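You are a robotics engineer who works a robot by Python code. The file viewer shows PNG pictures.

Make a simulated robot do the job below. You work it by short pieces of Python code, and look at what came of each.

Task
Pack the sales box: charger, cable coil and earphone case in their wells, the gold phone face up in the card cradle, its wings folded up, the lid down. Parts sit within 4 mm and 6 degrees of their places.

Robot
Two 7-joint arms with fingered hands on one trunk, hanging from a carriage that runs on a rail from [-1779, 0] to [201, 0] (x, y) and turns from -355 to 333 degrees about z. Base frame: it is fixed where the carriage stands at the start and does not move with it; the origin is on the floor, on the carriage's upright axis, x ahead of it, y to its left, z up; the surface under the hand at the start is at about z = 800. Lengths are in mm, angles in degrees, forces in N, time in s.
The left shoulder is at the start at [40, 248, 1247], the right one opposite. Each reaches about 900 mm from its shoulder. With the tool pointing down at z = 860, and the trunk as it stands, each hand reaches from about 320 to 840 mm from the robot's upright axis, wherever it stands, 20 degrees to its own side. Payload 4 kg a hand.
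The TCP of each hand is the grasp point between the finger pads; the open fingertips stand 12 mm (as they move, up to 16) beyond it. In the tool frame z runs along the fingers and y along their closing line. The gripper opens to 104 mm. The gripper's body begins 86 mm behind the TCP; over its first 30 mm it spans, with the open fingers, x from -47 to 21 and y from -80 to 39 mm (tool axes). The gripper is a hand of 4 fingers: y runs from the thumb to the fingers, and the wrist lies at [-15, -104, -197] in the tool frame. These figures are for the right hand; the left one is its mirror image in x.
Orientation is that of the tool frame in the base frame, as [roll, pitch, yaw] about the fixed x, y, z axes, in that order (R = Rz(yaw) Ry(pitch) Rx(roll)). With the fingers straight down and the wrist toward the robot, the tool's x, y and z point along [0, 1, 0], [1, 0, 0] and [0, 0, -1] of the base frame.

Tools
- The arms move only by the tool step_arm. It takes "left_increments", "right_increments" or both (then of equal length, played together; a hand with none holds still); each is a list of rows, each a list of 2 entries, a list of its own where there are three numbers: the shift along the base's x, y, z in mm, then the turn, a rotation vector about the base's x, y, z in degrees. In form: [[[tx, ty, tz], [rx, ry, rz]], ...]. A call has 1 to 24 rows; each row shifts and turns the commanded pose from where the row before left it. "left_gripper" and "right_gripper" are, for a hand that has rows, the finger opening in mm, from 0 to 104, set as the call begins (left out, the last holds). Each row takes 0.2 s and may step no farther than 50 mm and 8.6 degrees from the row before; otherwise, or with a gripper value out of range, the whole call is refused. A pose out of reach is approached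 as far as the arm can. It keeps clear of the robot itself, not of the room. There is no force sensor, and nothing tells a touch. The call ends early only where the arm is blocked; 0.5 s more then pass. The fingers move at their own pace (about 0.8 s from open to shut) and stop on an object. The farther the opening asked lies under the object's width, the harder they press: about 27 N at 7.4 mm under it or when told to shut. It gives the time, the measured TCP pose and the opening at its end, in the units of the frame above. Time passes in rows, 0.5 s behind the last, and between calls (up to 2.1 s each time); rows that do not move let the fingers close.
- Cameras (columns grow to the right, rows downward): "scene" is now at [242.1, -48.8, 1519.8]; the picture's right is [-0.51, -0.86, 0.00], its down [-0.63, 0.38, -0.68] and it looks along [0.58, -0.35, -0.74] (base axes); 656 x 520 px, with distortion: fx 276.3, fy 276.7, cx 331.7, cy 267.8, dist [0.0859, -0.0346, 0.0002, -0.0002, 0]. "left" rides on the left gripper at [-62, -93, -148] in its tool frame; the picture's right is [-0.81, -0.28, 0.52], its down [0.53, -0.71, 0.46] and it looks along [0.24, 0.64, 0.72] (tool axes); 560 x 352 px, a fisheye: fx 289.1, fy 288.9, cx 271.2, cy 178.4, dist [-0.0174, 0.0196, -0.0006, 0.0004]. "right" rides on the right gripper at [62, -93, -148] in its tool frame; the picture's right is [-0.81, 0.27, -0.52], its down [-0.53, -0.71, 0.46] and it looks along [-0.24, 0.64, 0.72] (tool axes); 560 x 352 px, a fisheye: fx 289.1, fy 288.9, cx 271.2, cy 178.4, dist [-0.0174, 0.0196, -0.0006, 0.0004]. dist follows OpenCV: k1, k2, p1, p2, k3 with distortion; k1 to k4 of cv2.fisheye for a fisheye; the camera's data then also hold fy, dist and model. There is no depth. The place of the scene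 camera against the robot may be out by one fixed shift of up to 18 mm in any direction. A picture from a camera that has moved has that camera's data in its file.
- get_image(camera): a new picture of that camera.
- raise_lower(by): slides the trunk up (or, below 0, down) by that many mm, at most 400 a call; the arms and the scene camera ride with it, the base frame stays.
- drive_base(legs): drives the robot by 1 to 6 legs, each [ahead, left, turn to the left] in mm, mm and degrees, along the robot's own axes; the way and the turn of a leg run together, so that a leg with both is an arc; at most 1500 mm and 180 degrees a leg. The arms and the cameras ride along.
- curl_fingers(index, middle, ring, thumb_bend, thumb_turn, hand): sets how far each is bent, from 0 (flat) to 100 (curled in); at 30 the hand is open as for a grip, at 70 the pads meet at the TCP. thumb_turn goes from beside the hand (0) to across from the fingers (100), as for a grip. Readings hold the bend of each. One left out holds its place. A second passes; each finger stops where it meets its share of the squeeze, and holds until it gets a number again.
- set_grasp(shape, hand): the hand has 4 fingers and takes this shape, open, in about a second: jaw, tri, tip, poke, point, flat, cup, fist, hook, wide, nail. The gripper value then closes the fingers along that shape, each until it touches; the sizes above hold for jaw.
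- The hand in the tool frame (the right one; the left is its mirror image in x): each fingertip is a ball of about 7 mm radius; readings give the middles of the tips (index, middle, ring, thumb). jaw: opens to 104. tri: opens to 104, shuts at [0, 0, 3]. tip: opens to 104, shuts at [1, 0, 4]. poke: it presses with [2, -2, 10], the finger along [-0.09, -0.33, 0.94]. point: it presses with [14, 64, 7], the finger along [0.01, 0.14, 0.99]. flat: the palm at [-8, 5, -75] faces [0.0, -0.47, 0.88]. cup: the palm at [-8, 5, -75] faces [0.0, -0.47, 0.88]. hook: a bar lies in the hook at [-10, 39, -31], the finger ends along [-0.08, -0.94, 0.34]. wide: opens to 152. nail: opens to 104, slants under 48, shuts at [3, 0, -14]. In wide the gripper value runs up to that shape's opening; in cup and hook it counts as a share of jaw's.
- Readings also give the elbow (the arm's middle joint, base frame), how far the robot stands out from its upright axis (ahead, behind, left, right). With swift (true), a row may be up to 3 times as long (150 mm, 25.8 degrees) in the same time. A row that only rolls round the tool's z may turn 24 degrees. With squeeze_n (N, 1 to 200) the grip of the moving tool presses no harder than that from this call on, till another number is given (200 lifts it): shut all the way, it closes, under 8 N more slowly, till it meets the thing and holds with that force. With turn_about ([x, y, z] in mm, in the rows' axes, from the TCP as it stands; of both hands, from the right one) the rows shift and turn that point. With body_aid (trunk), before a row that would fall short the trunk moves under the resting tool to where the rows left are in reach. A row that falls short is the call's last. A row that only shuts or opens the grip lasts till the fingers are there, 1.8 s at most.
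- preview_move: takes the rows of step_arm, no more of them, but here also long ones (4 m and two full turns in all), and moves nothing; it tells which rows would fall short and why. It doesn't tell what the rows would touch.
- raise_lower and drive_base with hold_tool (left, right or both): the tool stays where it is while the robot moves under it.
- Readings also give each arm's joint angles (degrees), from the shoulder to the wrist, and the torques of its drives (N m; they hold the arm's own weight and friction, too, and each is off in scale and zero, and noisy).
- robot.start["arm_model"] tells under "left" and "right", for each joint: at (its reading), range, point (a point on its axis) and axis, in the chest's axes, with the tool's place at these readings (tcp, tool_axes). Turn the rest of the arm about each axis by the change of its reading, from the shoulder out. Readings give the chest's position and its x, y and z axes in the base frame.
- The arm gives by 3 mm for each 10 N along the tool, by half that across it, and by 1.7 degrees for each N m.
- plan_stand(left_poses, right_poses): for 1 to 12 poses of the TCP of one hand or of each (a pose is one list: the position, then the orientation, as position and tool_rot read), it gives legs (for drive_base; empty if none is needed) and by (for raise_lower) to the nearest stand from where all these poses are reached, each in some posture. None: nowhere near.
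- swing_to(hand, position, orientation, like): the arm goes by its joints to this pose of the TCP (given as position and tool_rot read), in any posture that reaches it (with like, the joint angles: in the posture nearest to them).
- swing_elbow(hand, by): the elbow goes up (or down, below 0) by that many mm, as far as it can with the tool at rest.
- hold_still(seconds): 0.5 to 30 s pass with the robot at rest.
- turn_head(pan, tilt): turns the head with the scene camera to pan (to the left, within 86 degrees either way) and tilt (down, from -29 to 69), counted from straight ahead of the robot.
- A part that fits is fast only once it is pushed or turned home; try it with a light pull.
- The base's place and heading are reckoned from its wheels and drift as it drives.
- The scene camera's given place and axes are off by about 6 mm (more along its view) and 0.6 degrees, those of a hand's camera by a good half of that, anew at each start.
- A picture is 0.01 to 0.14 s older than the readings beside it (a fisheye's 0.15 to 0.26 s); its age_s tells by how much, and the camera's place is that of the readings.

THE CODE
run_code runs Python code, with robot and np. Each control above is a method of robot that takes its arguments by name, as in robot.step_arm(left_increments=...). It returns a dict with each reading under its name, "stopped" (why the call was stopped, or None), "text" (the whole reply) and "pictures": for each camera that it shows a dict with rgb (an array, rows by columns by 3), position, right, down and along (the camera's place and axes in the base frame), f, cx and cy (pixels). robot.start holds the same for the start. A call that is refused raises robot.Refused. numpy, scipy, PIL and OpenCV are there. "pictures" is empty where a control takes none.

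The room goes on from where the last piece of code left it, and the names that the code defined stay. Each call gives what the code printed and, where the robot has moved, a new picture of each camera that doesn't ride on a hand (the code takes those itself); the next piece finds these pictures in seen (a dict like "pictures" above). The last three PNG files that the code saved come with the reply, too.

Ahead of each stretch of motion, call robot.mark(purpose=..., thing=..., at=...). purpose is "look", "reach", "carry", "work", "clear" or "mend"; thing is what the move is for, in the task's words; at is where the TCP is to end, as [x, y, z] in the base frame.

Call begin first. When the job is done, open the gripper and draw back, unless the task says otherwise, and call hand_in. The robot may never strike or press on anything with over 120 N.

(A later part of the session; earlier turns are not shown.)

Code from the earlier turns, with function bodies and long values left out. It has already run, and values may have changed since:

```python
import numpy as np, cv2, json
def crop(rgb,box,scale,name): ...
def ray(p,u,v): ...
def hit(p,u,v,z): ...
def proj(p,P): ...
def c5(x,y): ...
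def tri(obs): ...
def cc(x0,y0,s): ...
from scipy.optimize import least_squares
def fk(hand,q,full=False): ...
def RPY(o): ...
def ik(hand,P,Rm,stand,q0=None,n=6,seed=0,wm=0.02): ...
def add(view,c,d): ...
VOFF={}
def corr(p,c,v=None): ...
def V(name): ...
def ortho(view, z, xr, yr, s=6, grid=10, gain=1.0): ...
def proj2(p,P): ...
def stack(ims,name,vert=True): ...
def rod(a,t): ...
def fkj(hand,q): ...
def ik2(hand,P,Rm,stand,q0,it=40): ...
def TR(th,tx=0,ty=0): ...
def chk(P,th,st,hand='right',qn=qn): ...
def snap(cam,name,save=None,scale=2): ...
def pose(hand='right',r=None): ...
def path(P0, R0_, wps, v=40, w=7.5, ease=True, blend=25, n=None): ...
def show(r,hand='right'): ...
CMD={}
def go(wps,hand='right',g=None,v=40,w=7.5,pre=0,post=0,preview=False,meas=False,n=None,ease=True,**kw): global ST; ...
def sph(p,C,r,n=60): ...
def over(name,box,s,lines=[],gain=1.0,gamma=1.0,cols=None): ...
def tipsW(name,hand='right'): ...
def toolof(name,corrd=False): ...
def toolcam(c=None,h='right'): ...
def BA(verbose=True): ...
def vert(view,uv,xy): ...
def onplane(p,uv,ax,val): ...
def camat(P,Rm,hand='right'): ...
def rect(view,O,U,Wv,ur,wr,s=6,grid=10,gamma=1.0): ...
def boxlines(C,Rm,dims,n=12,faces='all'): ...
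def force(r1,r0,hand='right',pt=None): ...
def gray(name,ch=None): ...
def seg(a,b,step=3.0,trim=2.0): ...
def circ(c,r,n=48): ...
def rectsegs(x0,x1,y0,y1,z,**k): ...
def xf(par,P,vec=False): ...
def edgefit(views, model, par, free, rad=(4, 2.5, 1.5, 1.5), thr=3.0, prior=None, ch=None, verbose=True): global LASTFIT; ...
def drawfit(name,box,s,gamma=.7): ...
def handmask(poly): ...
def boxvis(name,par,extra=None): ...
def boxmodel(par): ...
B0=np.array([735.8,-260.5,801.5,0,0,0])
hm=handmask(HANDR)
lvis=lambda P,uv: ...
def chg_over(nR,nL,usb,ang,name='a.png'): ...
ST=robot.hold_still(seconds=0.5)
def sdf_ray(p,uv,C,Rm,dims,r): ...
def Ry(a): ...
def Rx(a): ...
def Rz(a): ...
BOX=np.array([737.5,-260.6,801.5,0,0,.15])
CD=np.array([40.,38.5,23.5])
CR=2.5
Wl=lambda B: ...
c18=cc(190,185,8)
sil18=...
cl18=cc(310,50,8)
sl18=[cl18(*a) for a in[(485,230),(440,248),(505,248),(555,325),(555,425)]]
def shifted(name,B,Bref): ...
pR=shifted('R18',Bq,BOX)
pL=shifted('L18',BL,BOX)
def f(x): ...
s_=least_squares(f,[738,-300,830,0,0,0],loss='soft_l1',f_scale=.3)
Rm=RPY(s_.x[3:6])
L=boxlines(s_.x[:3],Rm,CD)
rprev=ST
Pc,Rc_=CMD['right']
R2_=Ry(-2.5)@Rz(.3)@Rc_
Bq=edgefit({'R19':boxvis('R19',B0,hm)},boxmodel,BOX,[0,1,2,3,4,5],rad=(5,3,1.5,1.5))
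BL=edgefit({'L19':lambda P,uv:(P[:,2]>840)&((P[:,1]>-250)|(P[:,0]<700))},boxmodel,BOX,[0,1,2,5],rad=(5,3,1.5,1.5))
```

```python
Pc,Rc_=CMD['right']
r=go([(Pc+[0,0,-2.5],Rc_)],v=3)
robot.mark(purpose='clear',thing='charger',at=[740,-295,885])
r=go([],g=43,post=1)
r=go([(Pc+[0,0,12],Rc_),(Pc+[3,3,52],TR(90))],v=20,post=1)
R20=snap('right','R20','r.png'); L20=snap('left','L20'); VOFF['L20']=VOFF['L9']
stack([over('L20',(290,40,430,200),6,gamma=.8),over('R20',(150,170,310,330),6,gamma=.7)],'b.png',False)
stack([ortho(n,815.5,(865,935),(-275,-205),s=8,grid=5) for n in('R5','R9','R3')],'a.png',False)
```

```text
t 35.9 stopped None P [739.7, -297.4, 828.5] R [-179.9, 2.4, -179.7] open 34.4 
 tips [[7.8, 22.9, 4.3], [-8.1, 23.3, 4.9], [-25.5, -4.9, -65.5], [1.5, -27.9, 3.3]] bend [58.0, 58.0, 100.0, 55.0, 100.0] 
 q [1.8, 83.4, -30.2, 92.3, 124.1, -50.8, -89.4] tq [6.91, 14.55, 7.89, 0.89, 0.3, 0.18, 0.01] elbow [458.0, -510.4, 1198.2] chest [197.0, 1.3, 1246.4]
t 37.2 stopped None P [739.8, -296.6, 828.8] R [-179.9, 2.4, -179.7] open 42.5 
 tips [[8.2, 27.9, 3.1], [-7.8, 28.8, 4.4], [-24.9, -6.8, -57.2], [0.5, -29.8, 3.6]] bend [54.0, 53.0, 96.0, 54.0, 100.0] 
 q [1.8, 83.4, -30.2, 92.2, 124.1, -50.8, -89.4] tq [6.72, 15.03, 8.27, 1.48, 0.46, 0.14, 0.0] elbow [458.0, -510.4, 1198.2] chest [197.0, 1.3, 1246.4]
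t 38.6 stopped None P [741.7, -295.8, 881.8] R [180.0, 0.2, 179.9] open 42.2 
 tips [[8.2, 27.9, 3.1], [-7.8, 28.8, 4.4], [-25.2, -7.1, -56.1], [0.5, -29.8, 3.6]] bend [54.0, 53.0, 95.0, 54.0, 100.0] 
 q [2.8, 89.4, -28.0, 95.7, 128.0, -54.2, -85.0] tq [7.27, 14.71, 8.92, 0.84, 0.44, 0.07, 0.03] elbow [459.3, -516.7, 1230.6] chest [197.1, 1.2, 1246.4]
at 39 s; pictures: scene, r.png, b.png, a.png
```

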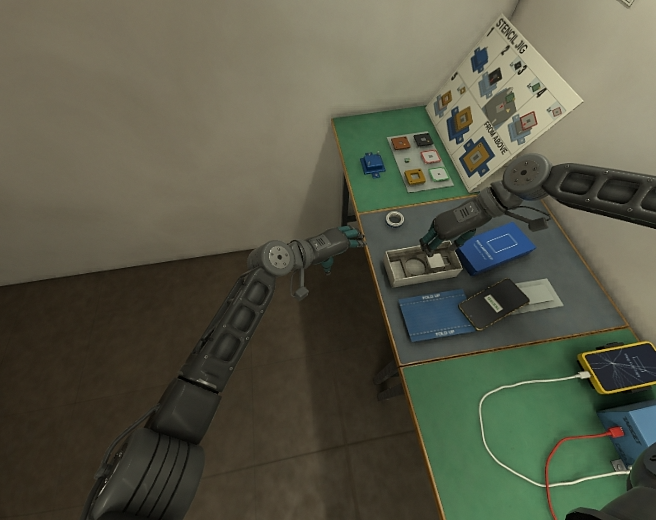

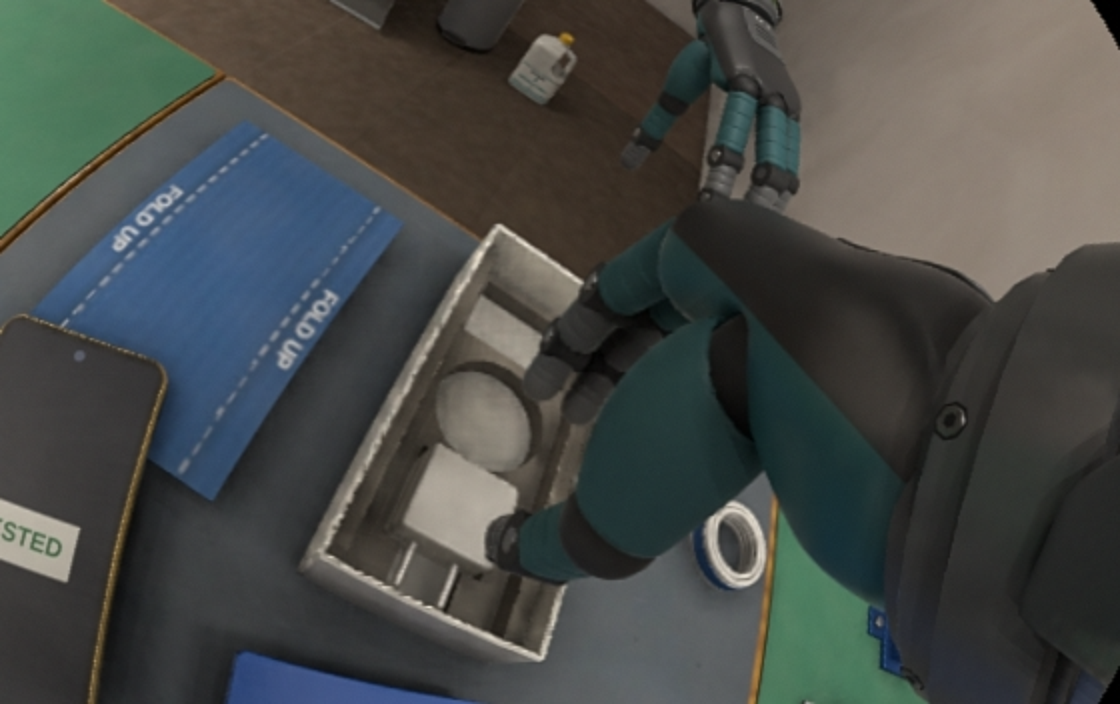

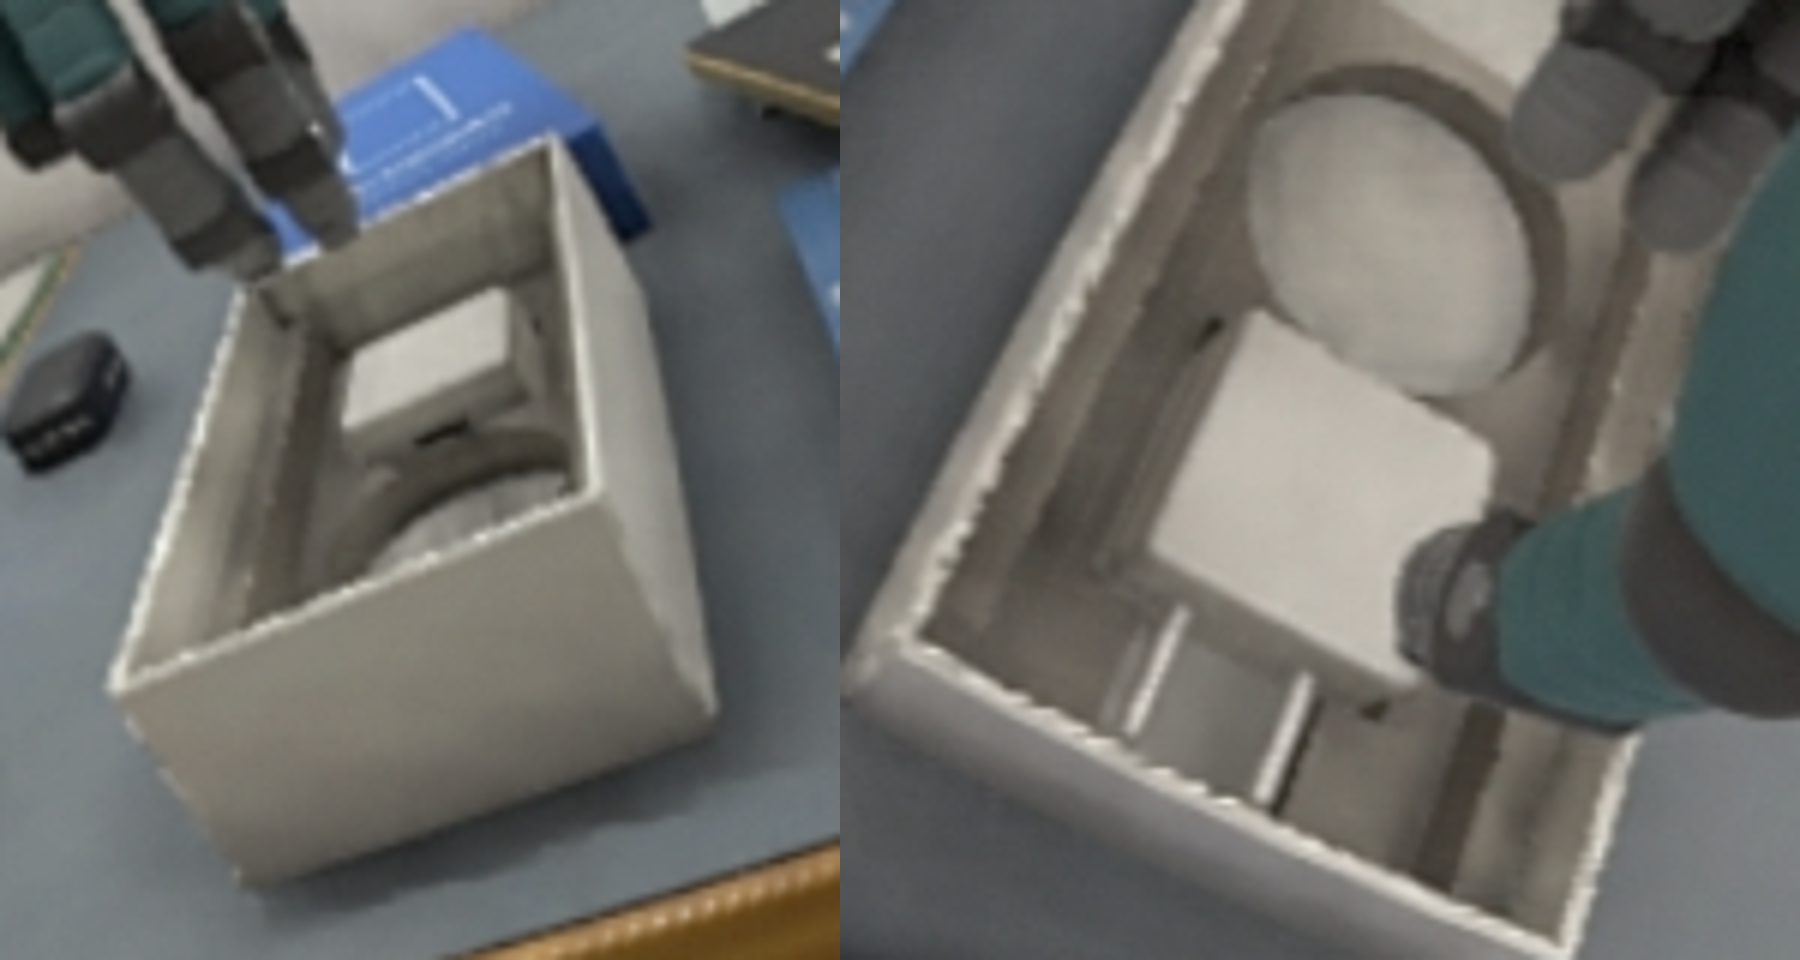

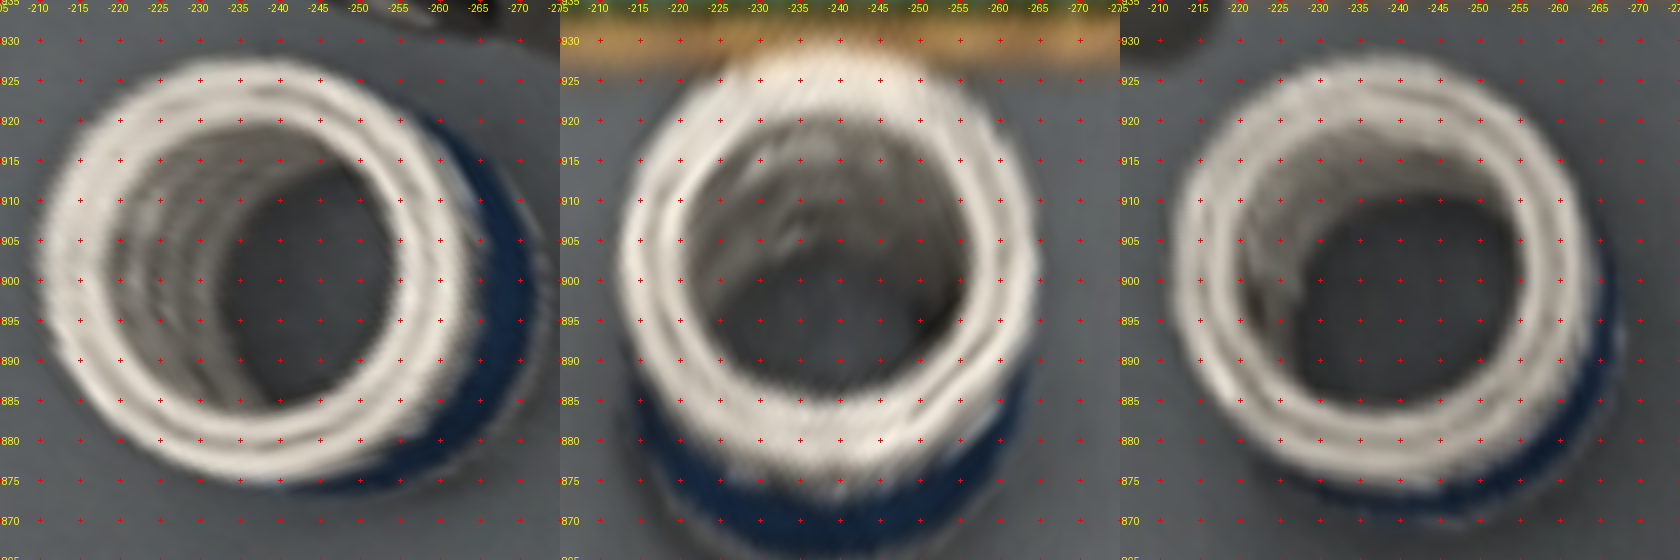

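```python
robot.mark(purpose='reach',thing='cable coil',at=[900,-216,816])
wp=[((860,-235,872),TR(90)),((900.6,-216.4,838),TR(90))]
rr=go(wp,preview=True)
if 'every row is in reach' in rr['text']:
    r=go(wp,g=22,v=35,post=2)
    R21=snap('right','R21','r.png'); L21=snap('left','L21'); VOFF['L21']=VOFF['L9']; print(toolof('R21')[0])
    stack([ortho('R21',817.3,(865,935),(-275,-190),s=8,grid=5)],'a.png',False)
    stack([over('L21',(220,60,430,220),6,gamma=.8)],'b.png',False)
```

```text
7 every row is in reach
right fingertips at the last pose, as now bent (base frame): [[891.0, -188.0, 834.0], [908.0, -187.0, 834.0], [925.0, -223.0, 894.0], [900.0, -246.0, 835.0]]
t 40.4 stopped None P [899.3, -215.9, 838.3] R [179.9, 0.0, 179.9] open 20.2 
 tips [[9.1, 18.2, 3.9], [-8.3, 17.6, 4.3], [-25.6, -6.5, -55.1], [-0.8, -19.4, 3.9]] bend [62.0, 61.0, 95.0, 62.0, 100.0] 
 q [43.9, 46.0, -35.4, 50.6, 93.2, -77.8, -84.6] tq [13.93, 8.99, 6.21, 5.03, 0.49, 0.22, 0.05] elbow [569.1, -367.8, 1093.6] chest [196.9, 1.2, 1246.4]
[ 898.71 -214.2   838.58]
at 40 s; pictures: scene, r.png, a.png, b.png
```

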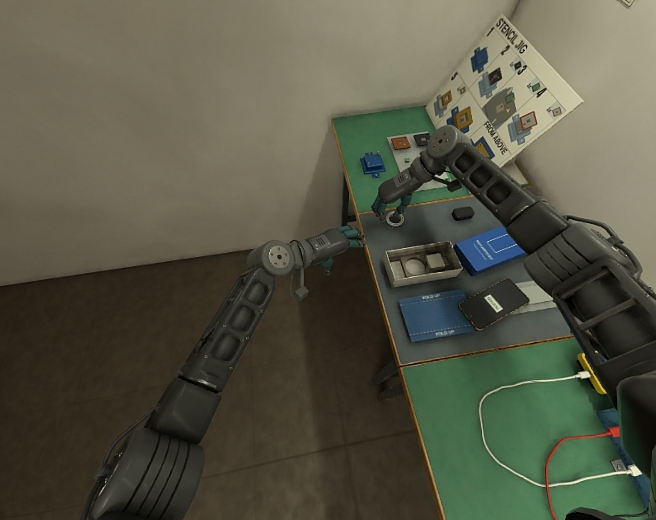

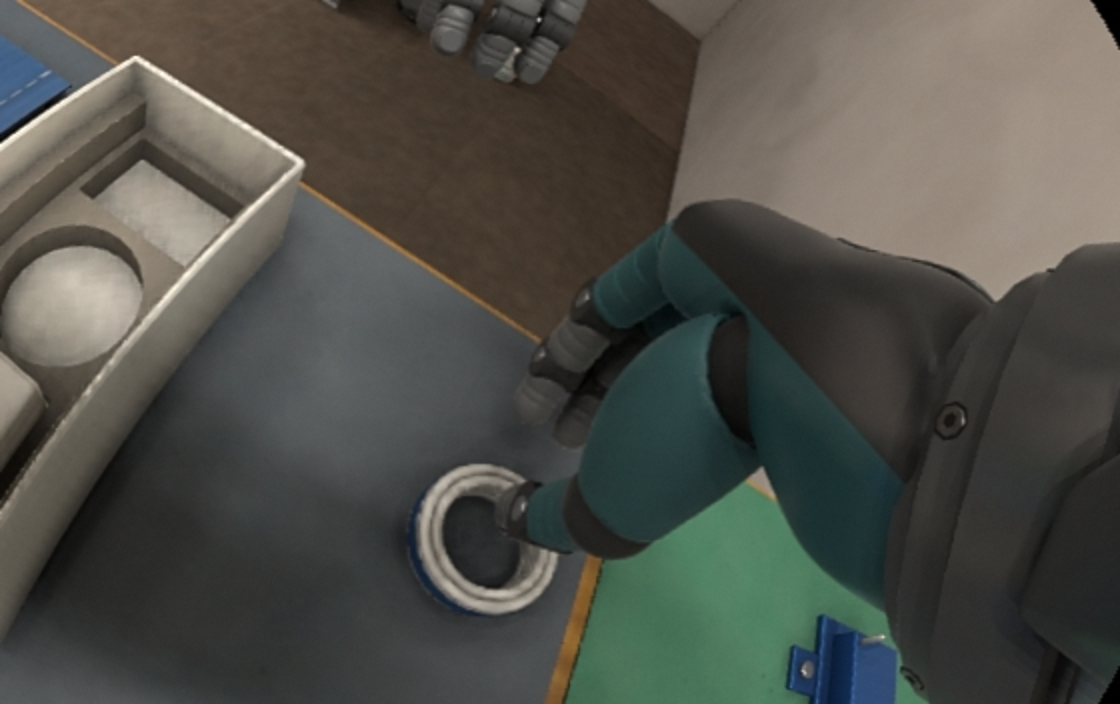

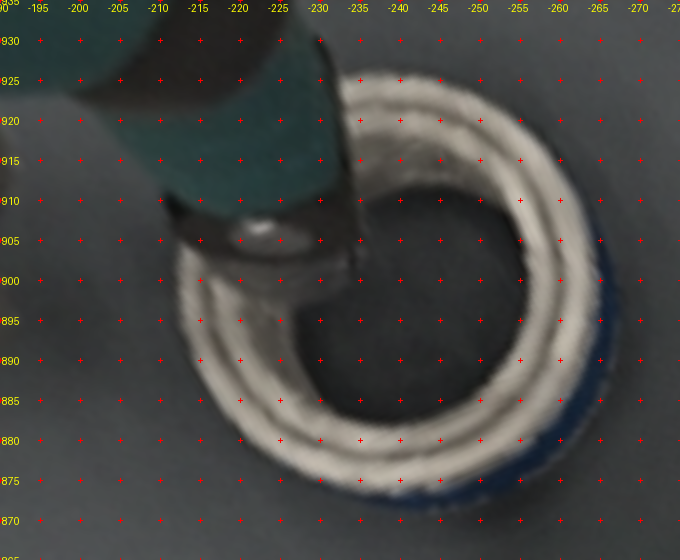

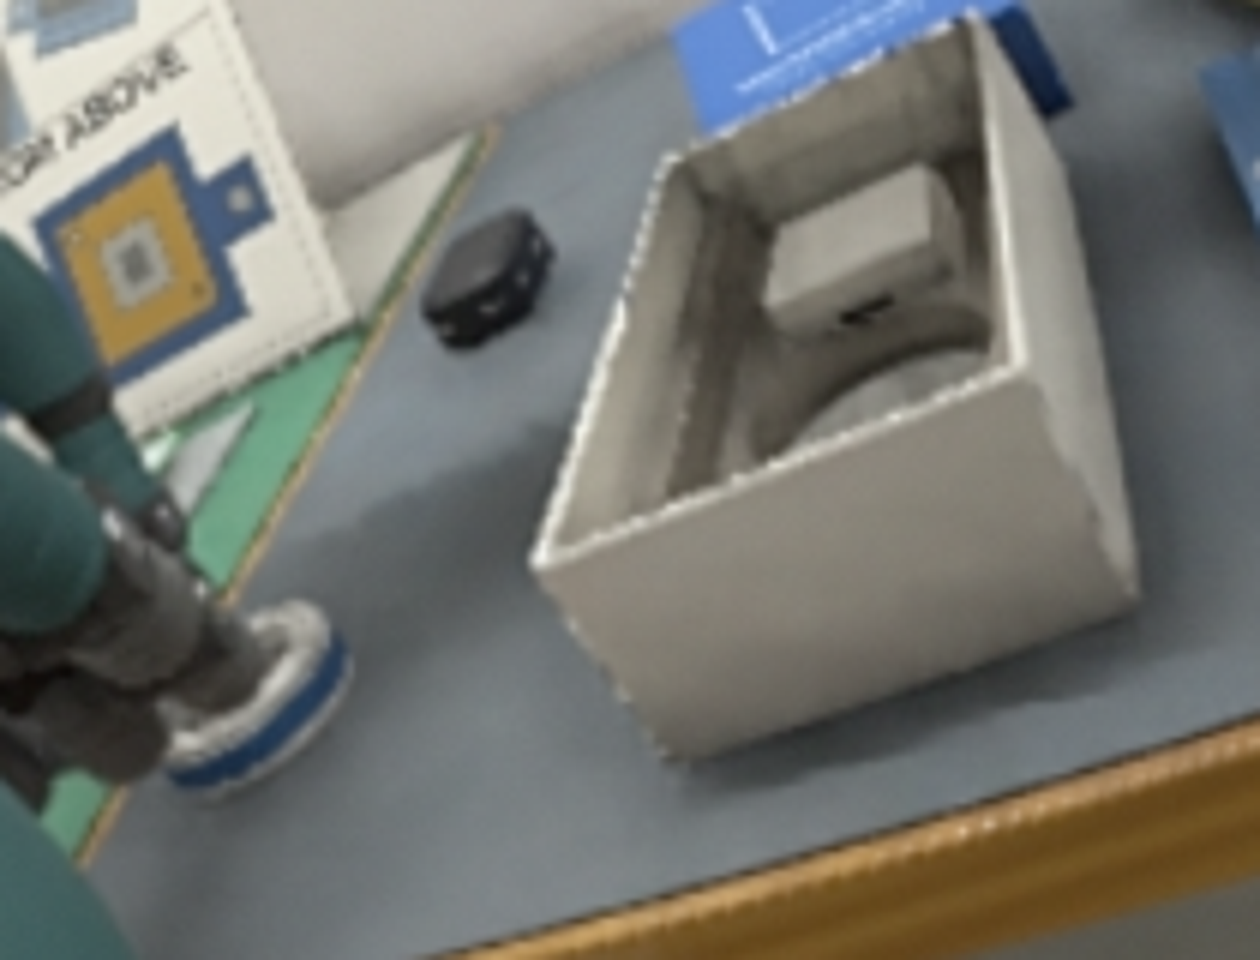

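```python
rprev=ST; Pc,Rc_=CMD['right']
r=go([(Pc+[1.2,-1.6,-21.5],Rc_)],v=8); print(force(ST,rprev)[0])
if r['right_position'][2]<818.3:
    r=go([],g=0,post=1,squeeze_n=6)
R22=snap('right','R22'); crop(R22['rgb'],(190,150,340,310),6,'a.png'); print(toolof('R22')[0])
```

```text
t 41.7 stopped None P [900.8, -218.0, 816.8] R [179.9, 0.1, 179.8] open 20.2 
 tips [[9.1, 18.2, 3.9], [-8.3, 17.6, 4.3], [-25.6, -6.5, -55.1], [-0.8, -19.4, 3.9]] bend [62.0, 61.0, 95.0, 62.0, 100.0] 
 q [44.2, 43.8, -35.5, 45.8, 92.6, -76.8, -88.0] tq [14.75, 8.36, 5.57, 4.66, 0.5, 0.17, -0.02] elbow [570.7, -352.7, 1085.4] chest [197.0, 1.4, 1246.4]
[ 0.01 -0.24  0.16]
t 43.2 stopped None P [900.9, -218.2, 817.0] R [179.9, 0.1, 179.8] open 0.1 
 tips [[8.3, 9.8, 3.9], [-8.0, 8.2, 4.1], [-25.5, -6.8, -59.6], [1.4, -9.7, 4.2]] bend [68.0, 69.0, 98.0, 70.0, 100.0] 
 q [44.2, 43.8, -35.5, 45.9, 92.6, -76.8, -88.0] tq [14.36, 8.33, 5.66, 4.89, 0.57, 0.11, 0.03] elbow [570.7, -352.7, 1085.4] chest [197.1, 1.3, 1246.4]
[ 901.51 -216.82  816.95]
at 43 s; pictures: scene, a.png
```

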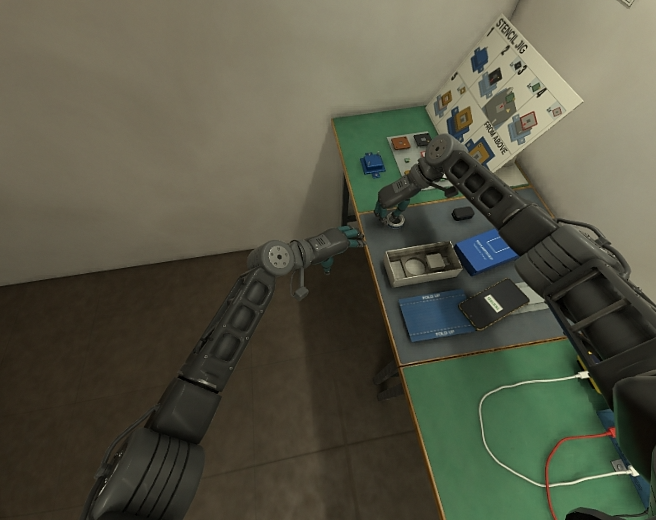

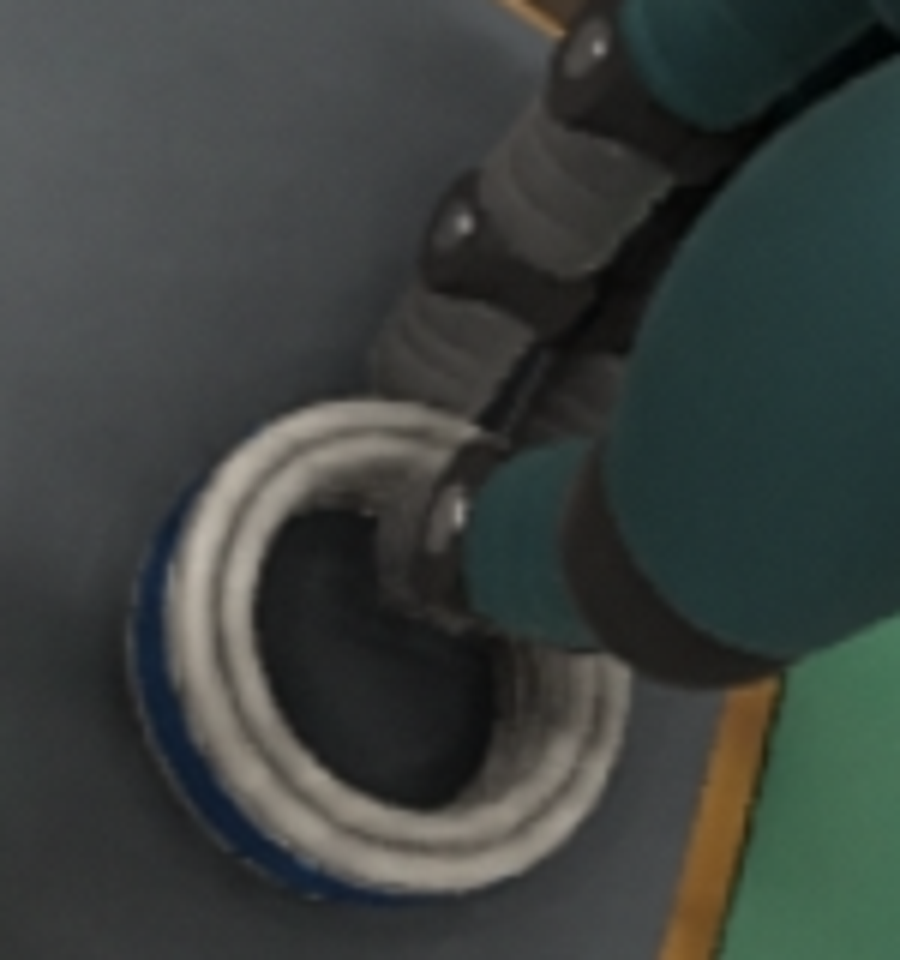

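```python
robot.mark(purpose='carry',thing='cable coil',at=[737.5,-226,828])
Pc,Rc_=CMD['right']
r=go([(Pc+[0,0,18],Rc_)],v=9)
R23=snap('right','R23')
stack([over('R22',(190,170,320,310),6,gamma=.8),over('R23',(190,170,320,310),6,gamma=.8)],'a.png',False)
```

```text
t 44.4 stopped None P [900.7, -217.6, 835.6] R [-180.0, 0.1, 179.8] open 0.2 
 tips [[8.3, 9.8, 3.9], [-8.0, 8.2, 4.1], [-24.5, -5.2, -65.0], [0.1, -8.8, 3.6]] bend [69.0, 69.0, 100.0, 70.0, 100.0] 
 q [44.7, 45.7, -36.7, 48.7, 94.0, -77.2, -85.9] tq [14.8, 8.86, 6.37, 4.86, 0.61, 0.06, 0.06] elbow [571.0, -362.1, 1097.6] chest [198.6, -0.4, 1247.5]
at 44 s; pictures: scene, a.png
```

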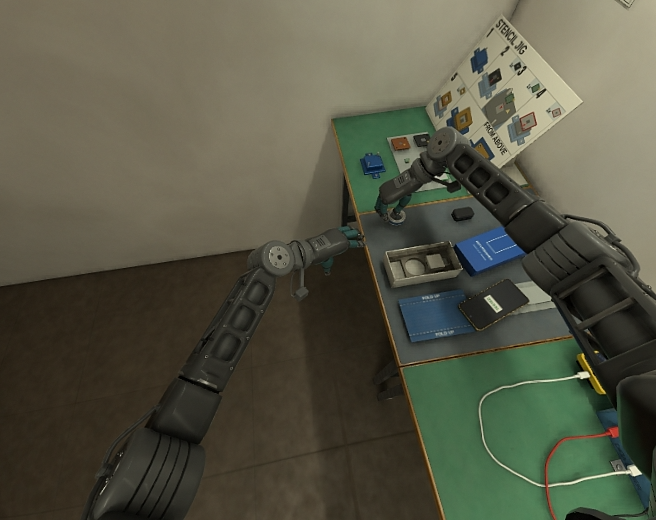

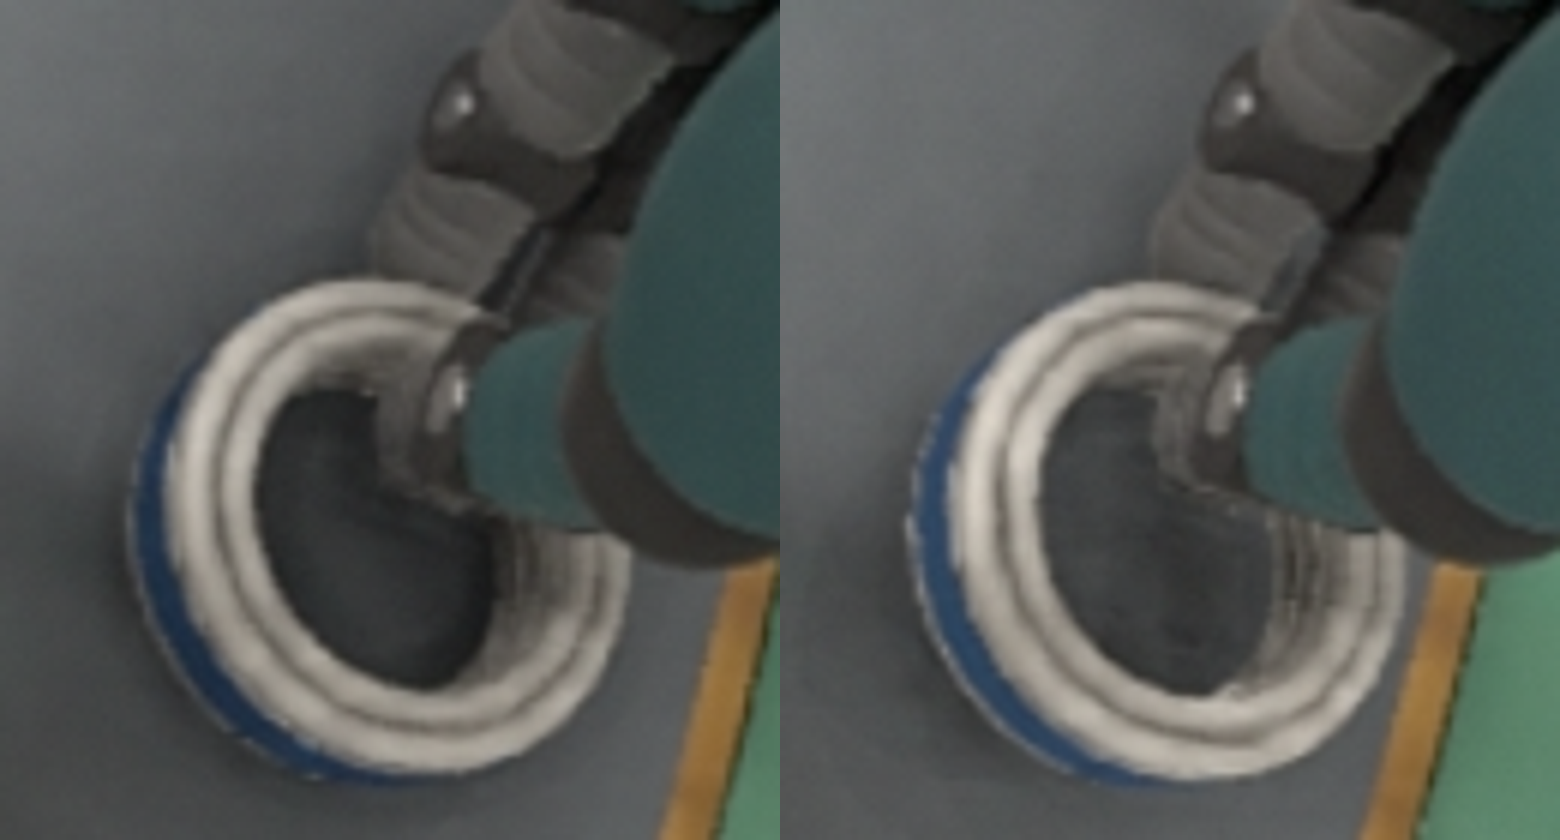

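```python
wp=[((870,-219,878),TR(90)),((750,-226,878),TR(90)),((737.8,-226.3,868),TR(90)),((737.8,-226.3,842),TR(90))]
r=go(wp,v=25,post=2)
R24=snap('right','R24','r.png'); L24=snap('left','L24'); VOFF['L24']=VOFF['L9']
stack([over('L24',(290,60,430,200),6,gamma=.8),over('R24',(170,150,330,320),6,gamma=.7)],'b.png',False)
```

```text
t 47.1 stopped None P [737.7, -224.8, 841.0] R [179.9, 0.1, 179.8] open 0.2 
 tips [[8.3, 9.8, 3.9], [-8.0, 8.2, 4.1], [-24.5, -5.2, -65.0], [0.1, -8.8, 3.6]] bend [69.0, 69.0, 100.0, 70.0, 100.0] 
 q [7.4, 75.3, -28.5, 97.7, 108.9, -54.7, -71.9] tq [8.02, 13.0, 8.72, 2.62, 0.39, 0.2, 0.07] elbow [463.7, -497.1, 1157.0] chest [198.5, -0.3, 1247.0]
at 47 s; pictures: scene, r.png, b.png
```

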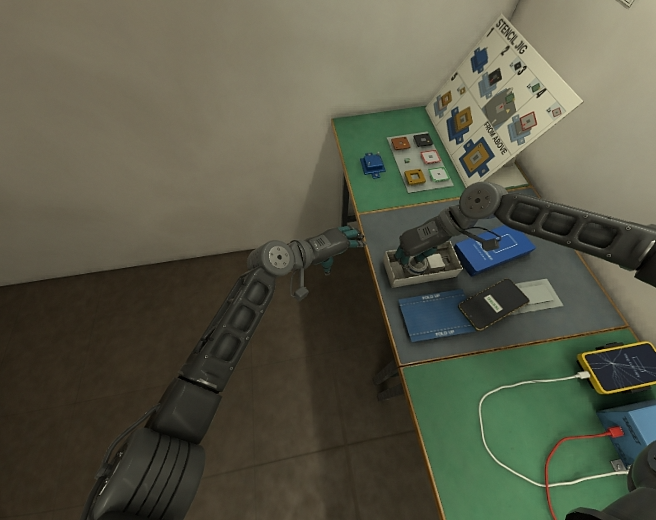

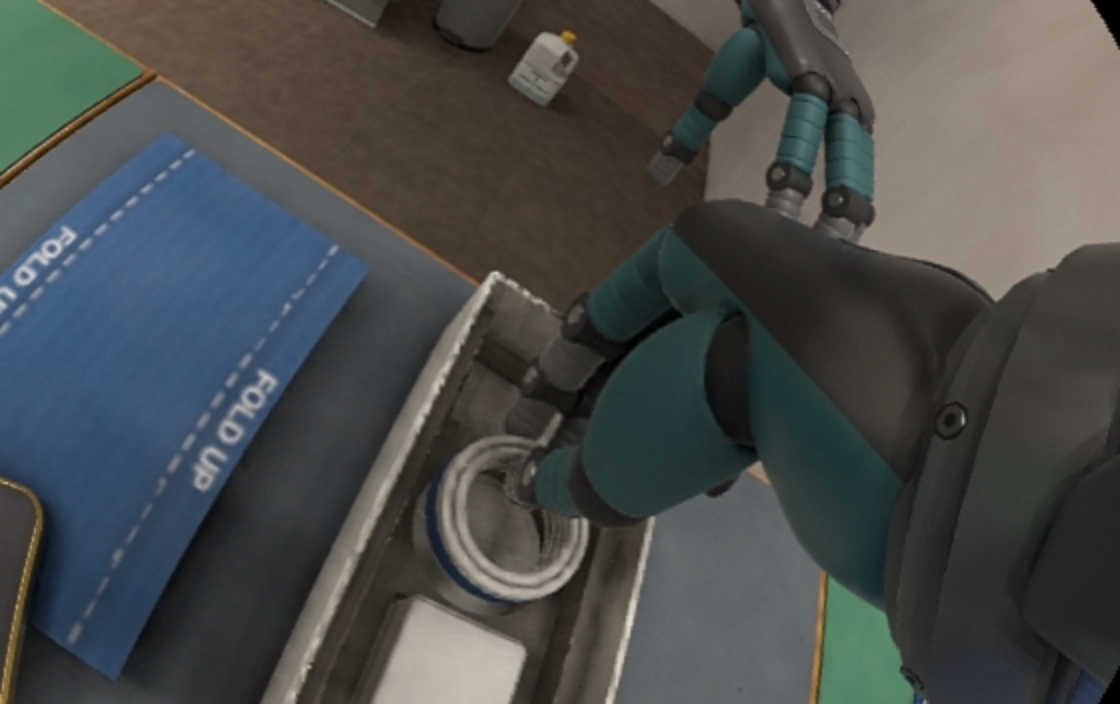

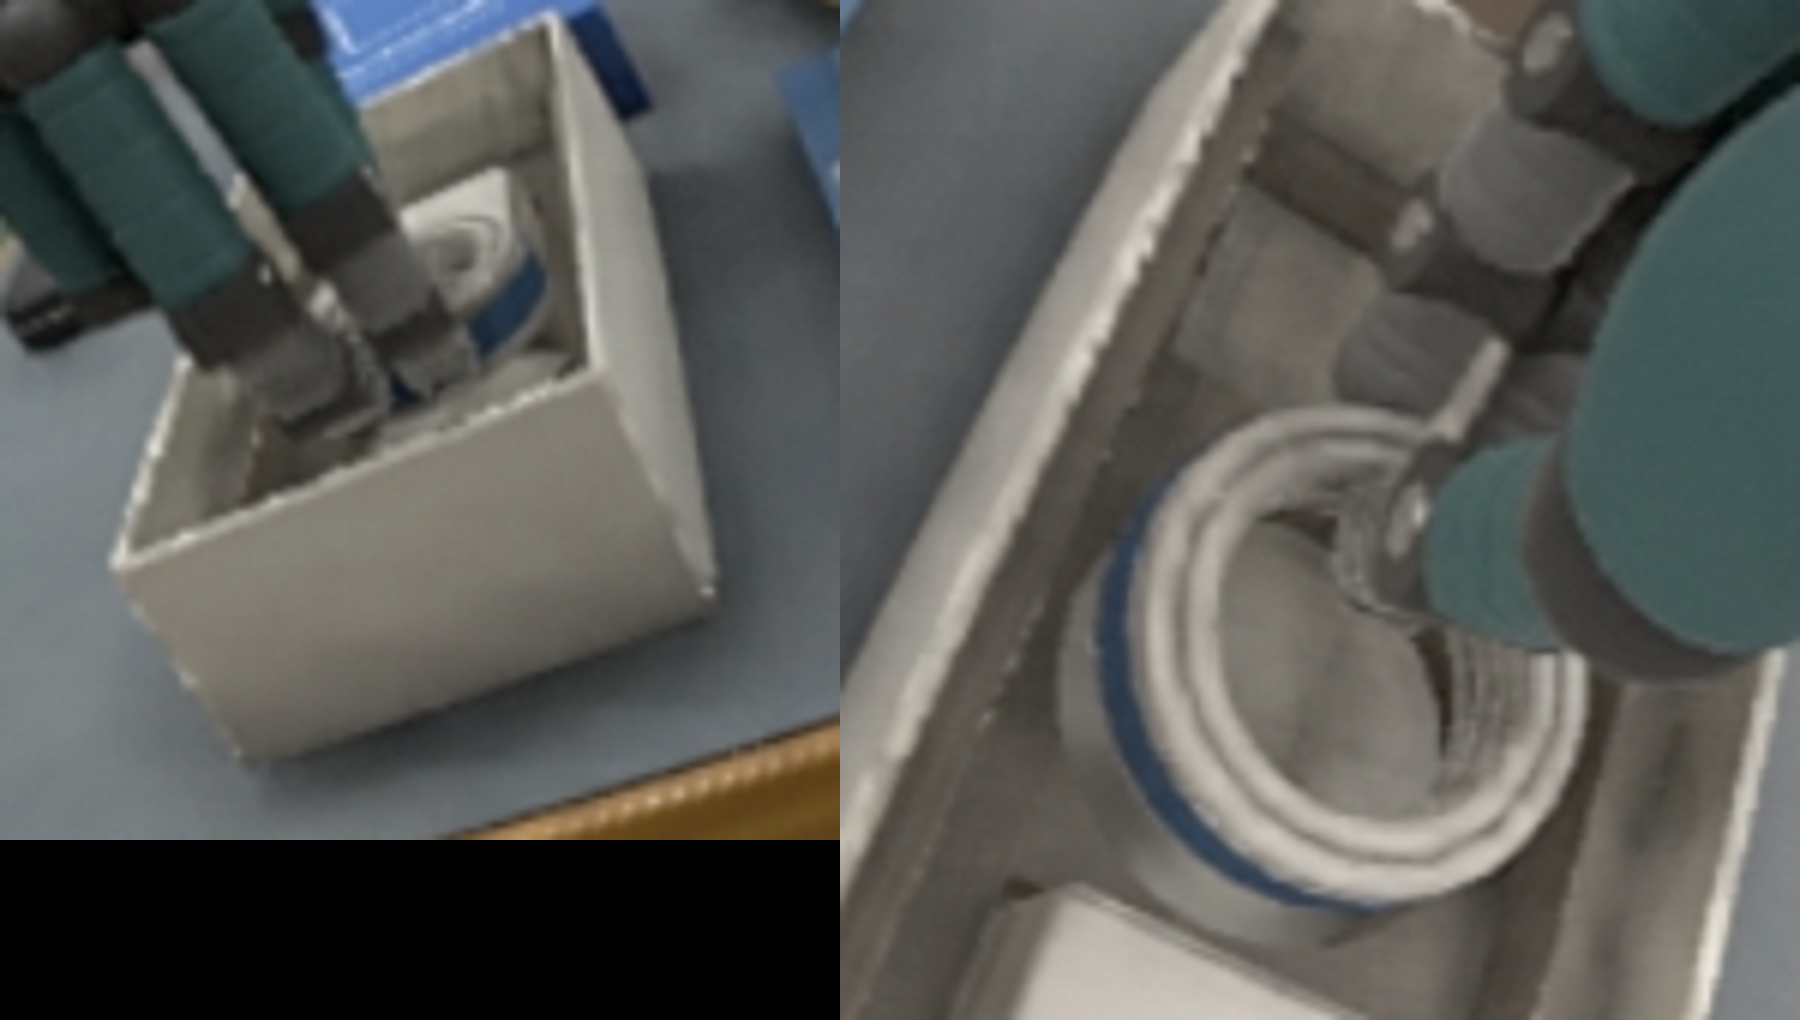

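```python
def coilmodel(par):
    a,b=circ((0,0,0),par[6],90); return [(xf(par,a),xf(par,b,True),'r')]
hm2=handmask([(252,235),(248,215),(262,175),(272,150),(335,95),(560,95),(560,352),(430,352),(330,262),(285,262),(250,252)])
hm21=handmask([(245,240),(255,195),(262,175),(272,150),(335,95),(560,95),(560,352),(430,352),(330,282),(280,280),(245,268)])
neg=[-1/3]*3
c21=edgefit({'R21':lambda P,uv:hm21(uv)},coilmodel,[899.9,-238.5,817,0,0,0,21.6],[0,1,6],rad=(2,1,1),ch=neg)
c22=edgefit({'R22':lambda P,uv:hm2(uv)},coilmodel,[901,-238.5,817,0,0,0,c21[6]],[0,1,2,3,4],rad=(2.5,1.5,1),ch=neg)
P22,Rm22=toolof('R22');P24,Rm24=toolof('R24'); ct=Rm22.T@(c22[:3]-P22); print(ct)
c24=edgefit({'R24':lambda P,uv:hm2(uv)},coilmodel,np.r_[P24+Rm24@ct+[0,0,-1],3,0,0,c21[6]],[0,1,2,3,4],rad=(3,2,1.5,1),ch=neg); print(Rm24.T@(c24[:3]-P24))
i1=drawfit('R24',(195,190,310,315),8)
WELLS=['case']
Bq=edgefit({'R24':boxvis('R24',B0,handmask([(250,215),(272,150),(335,95),(560,95),(560,352),(430,352),(340,262),(295,262),(295,300),(215,300),(212,225)]))},boxmodel,BOX,[0,1,2,5],rad=(5,3,1.5,1.5))
i2=drawfit('R24',(110,120,340,352),4)
B20=edgefit({'R20':boxvis('R20',B0,hm)},boxmodel,BOX,[0,1,2,5],rad=(5,3,1.5,1.5))
WELLS=['case','coil']
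B21=edgefit({'R21':boxvis('R21',B0,hm)},boxmodel,BOX,[0,1,2,5],rad=(5,3,1.5,1.5))
stack([i1,i2],'a.png',False)
ortho('R24',817.2,(700,780),(-300,-165),s=8,gain=1.5).save('b.png')
```

```text
fit [ 899.96 -237.86  817.      0.      0.      0.     22.07] n [63] med 0.11
fit [ 899.38 -238.96  818.48   -0.27   -0.02    0.     22.07] n [61] med 0.1
[  2.06 -22.15  -1.52]
fit [ 734.26 -246.87  843.12    1.47    2.37    0.     22.07] n [61] med 0.1
[  1.84 -22.96  -1.93]
fit [ 736.73 -259.77  802.47    0.      0.      0.66] n [83] med 0.28
fit [ 737.19 -262.13  804.58    0.      0.      0.43] n [131] med 0.2
fit [ 736.65 -259.85  801.29    0.      0.      0.58] n [77] med 0.09
at 47 s; pictures: a.png, b.png
```

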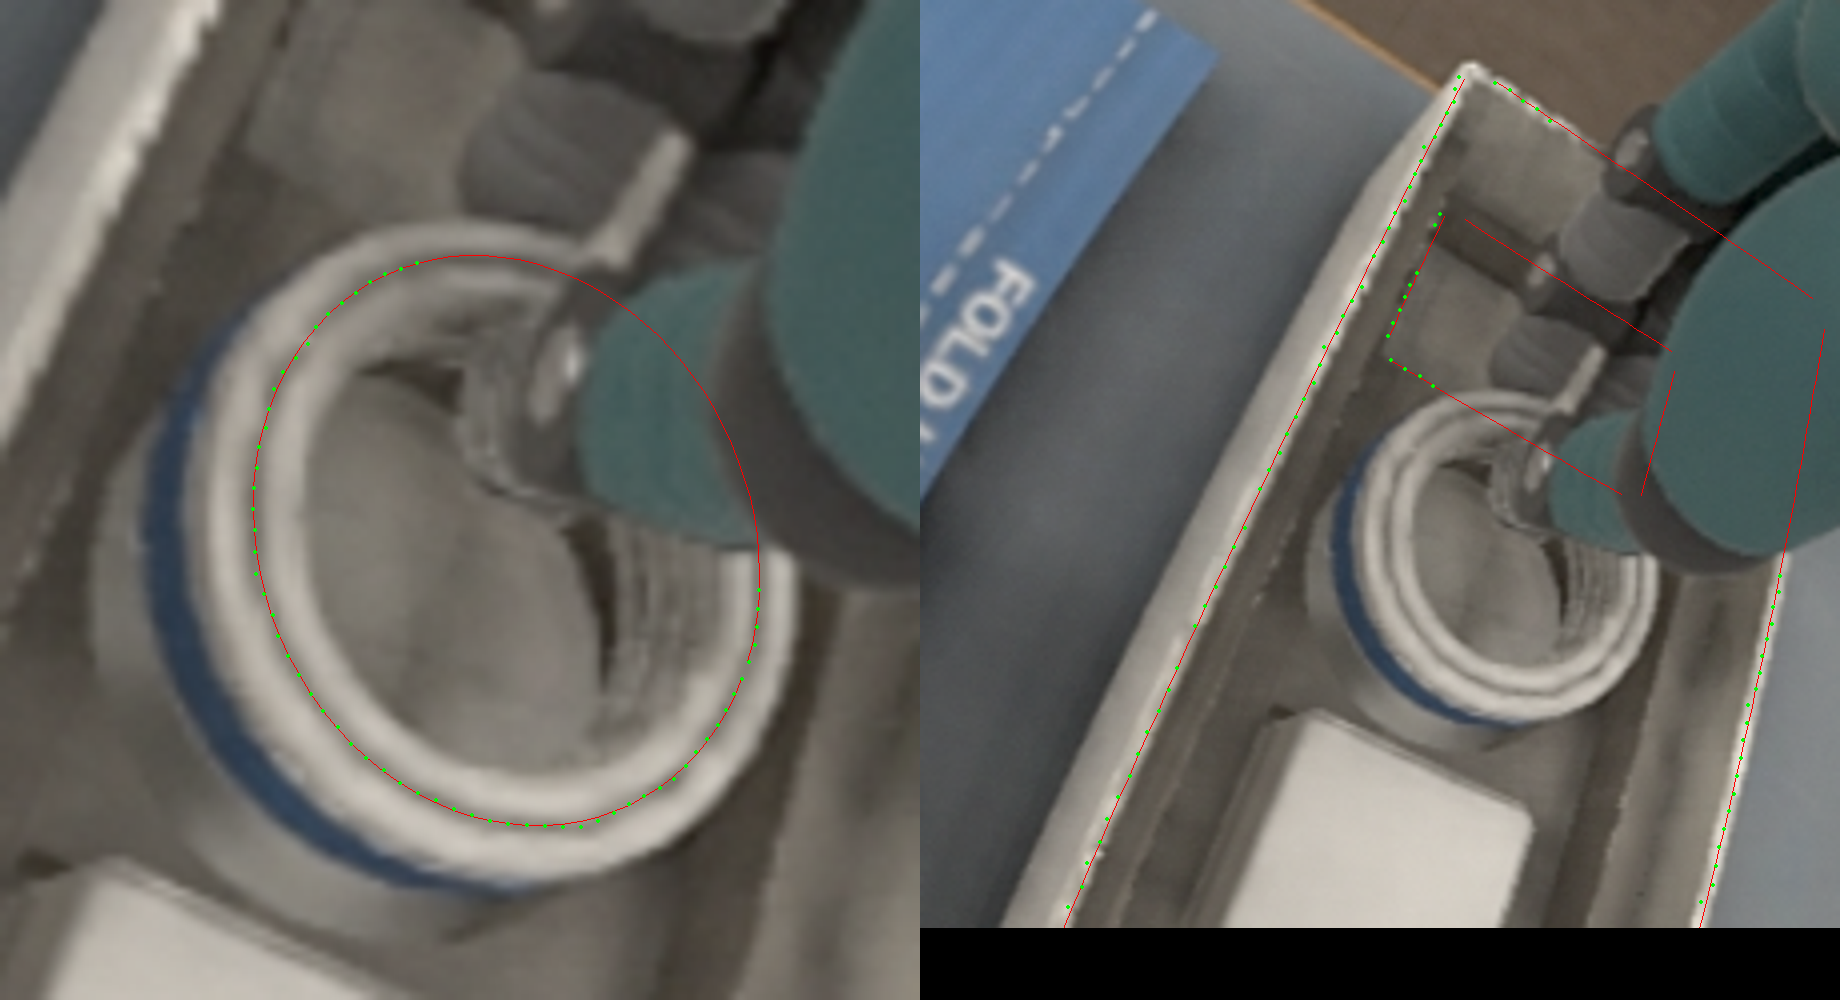

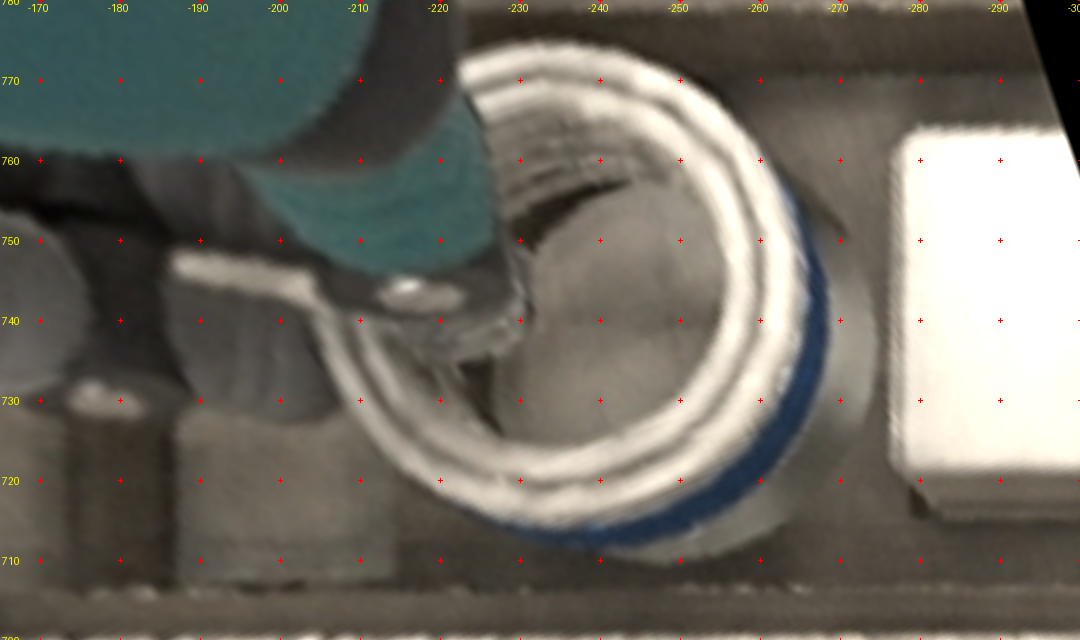

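```python
rprev=ST; Pc,Rc_=CMD['right']; R2_=Ry(-2)@Rx(-1.3)@Rc_
r=go([(Pc+[2.1,-1.3,-3],R2_),(Pc+[2.1,-1.3,-12],R2_)],v=3,w=2.5,post=2); print(force(ST,rprev)[0])
R25=snap('right','R25'); L25=snap('left','L25'); VOFF['L25']=VOFF['L9']
P25,Rm25=toolof('R25'); ct=Rm24.T@(c24[:3]-P24)
c25=edgefit({'R25':lambda P,uv:hm2(uv)},coilmodel,np.r_[P25+Rm25@ct,0,0,0,c21[6]],[0,1,2,3,4],rad=(3,2,1.5,1),ch=neg); print(Rm25.T@(c25[:3]-P25))
WELLS=['case']; hm25=handmask([(250,215),(272,150),(335,95),(560,95),(560,352),(430,352),(340,262),(295,262),(295,300),(215,300),(212,225)])
Bq=edgefit({'R25':boxvis('R25',B0,hm25)},boxmodel,BOX,[0,1,2,5],rad=(5,3,1.5,1.5)); print(xf(Bq,np.array([[0,12.2,15.7]])))
stack([over('L25',(290,60,430,200),6,gamma=.8),over('R25',(190,180,320,320),7,gamma=.7)],'b.png',False)
```

```text
t 48.8 stopped None P [739.2, -226.9, 829.4] R [-178.7, 1.7, 179.9] open 0.2 
 tips [[8.3, 9.8, 3.9], [-8.0, 8.2, 4.1], [-24.5, -5.2, -65.0], [0.1, -8.8, 3.6]] bend [69.0, 69.0, 100.0, 70.0, 100.0] 
 q [7.2, 74.5, -29.2, 97.6, 106.1, -53.0, -71.8] tq [7.59, 13.72, 8.6, 3.13, 0.45, 0.32, 0.03] elbow [464.3, -493.1, 1151.4] chest [198.4, -0.3, 1247.0]
[-0.17 -0.35 -0.03]
fit [ 736.52 -249.58  830.1     0.62    0.99    0.     22.07] n [61] med 0.1
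[  1.59 -22.71  -1.47]
fit [ 736.19 -261.11  801.49    0.      0.      0.59] n [84] med 0.3
[[ 736.06 -248.91  817.19]]
at 49 s; pictures: scene, b.png
```

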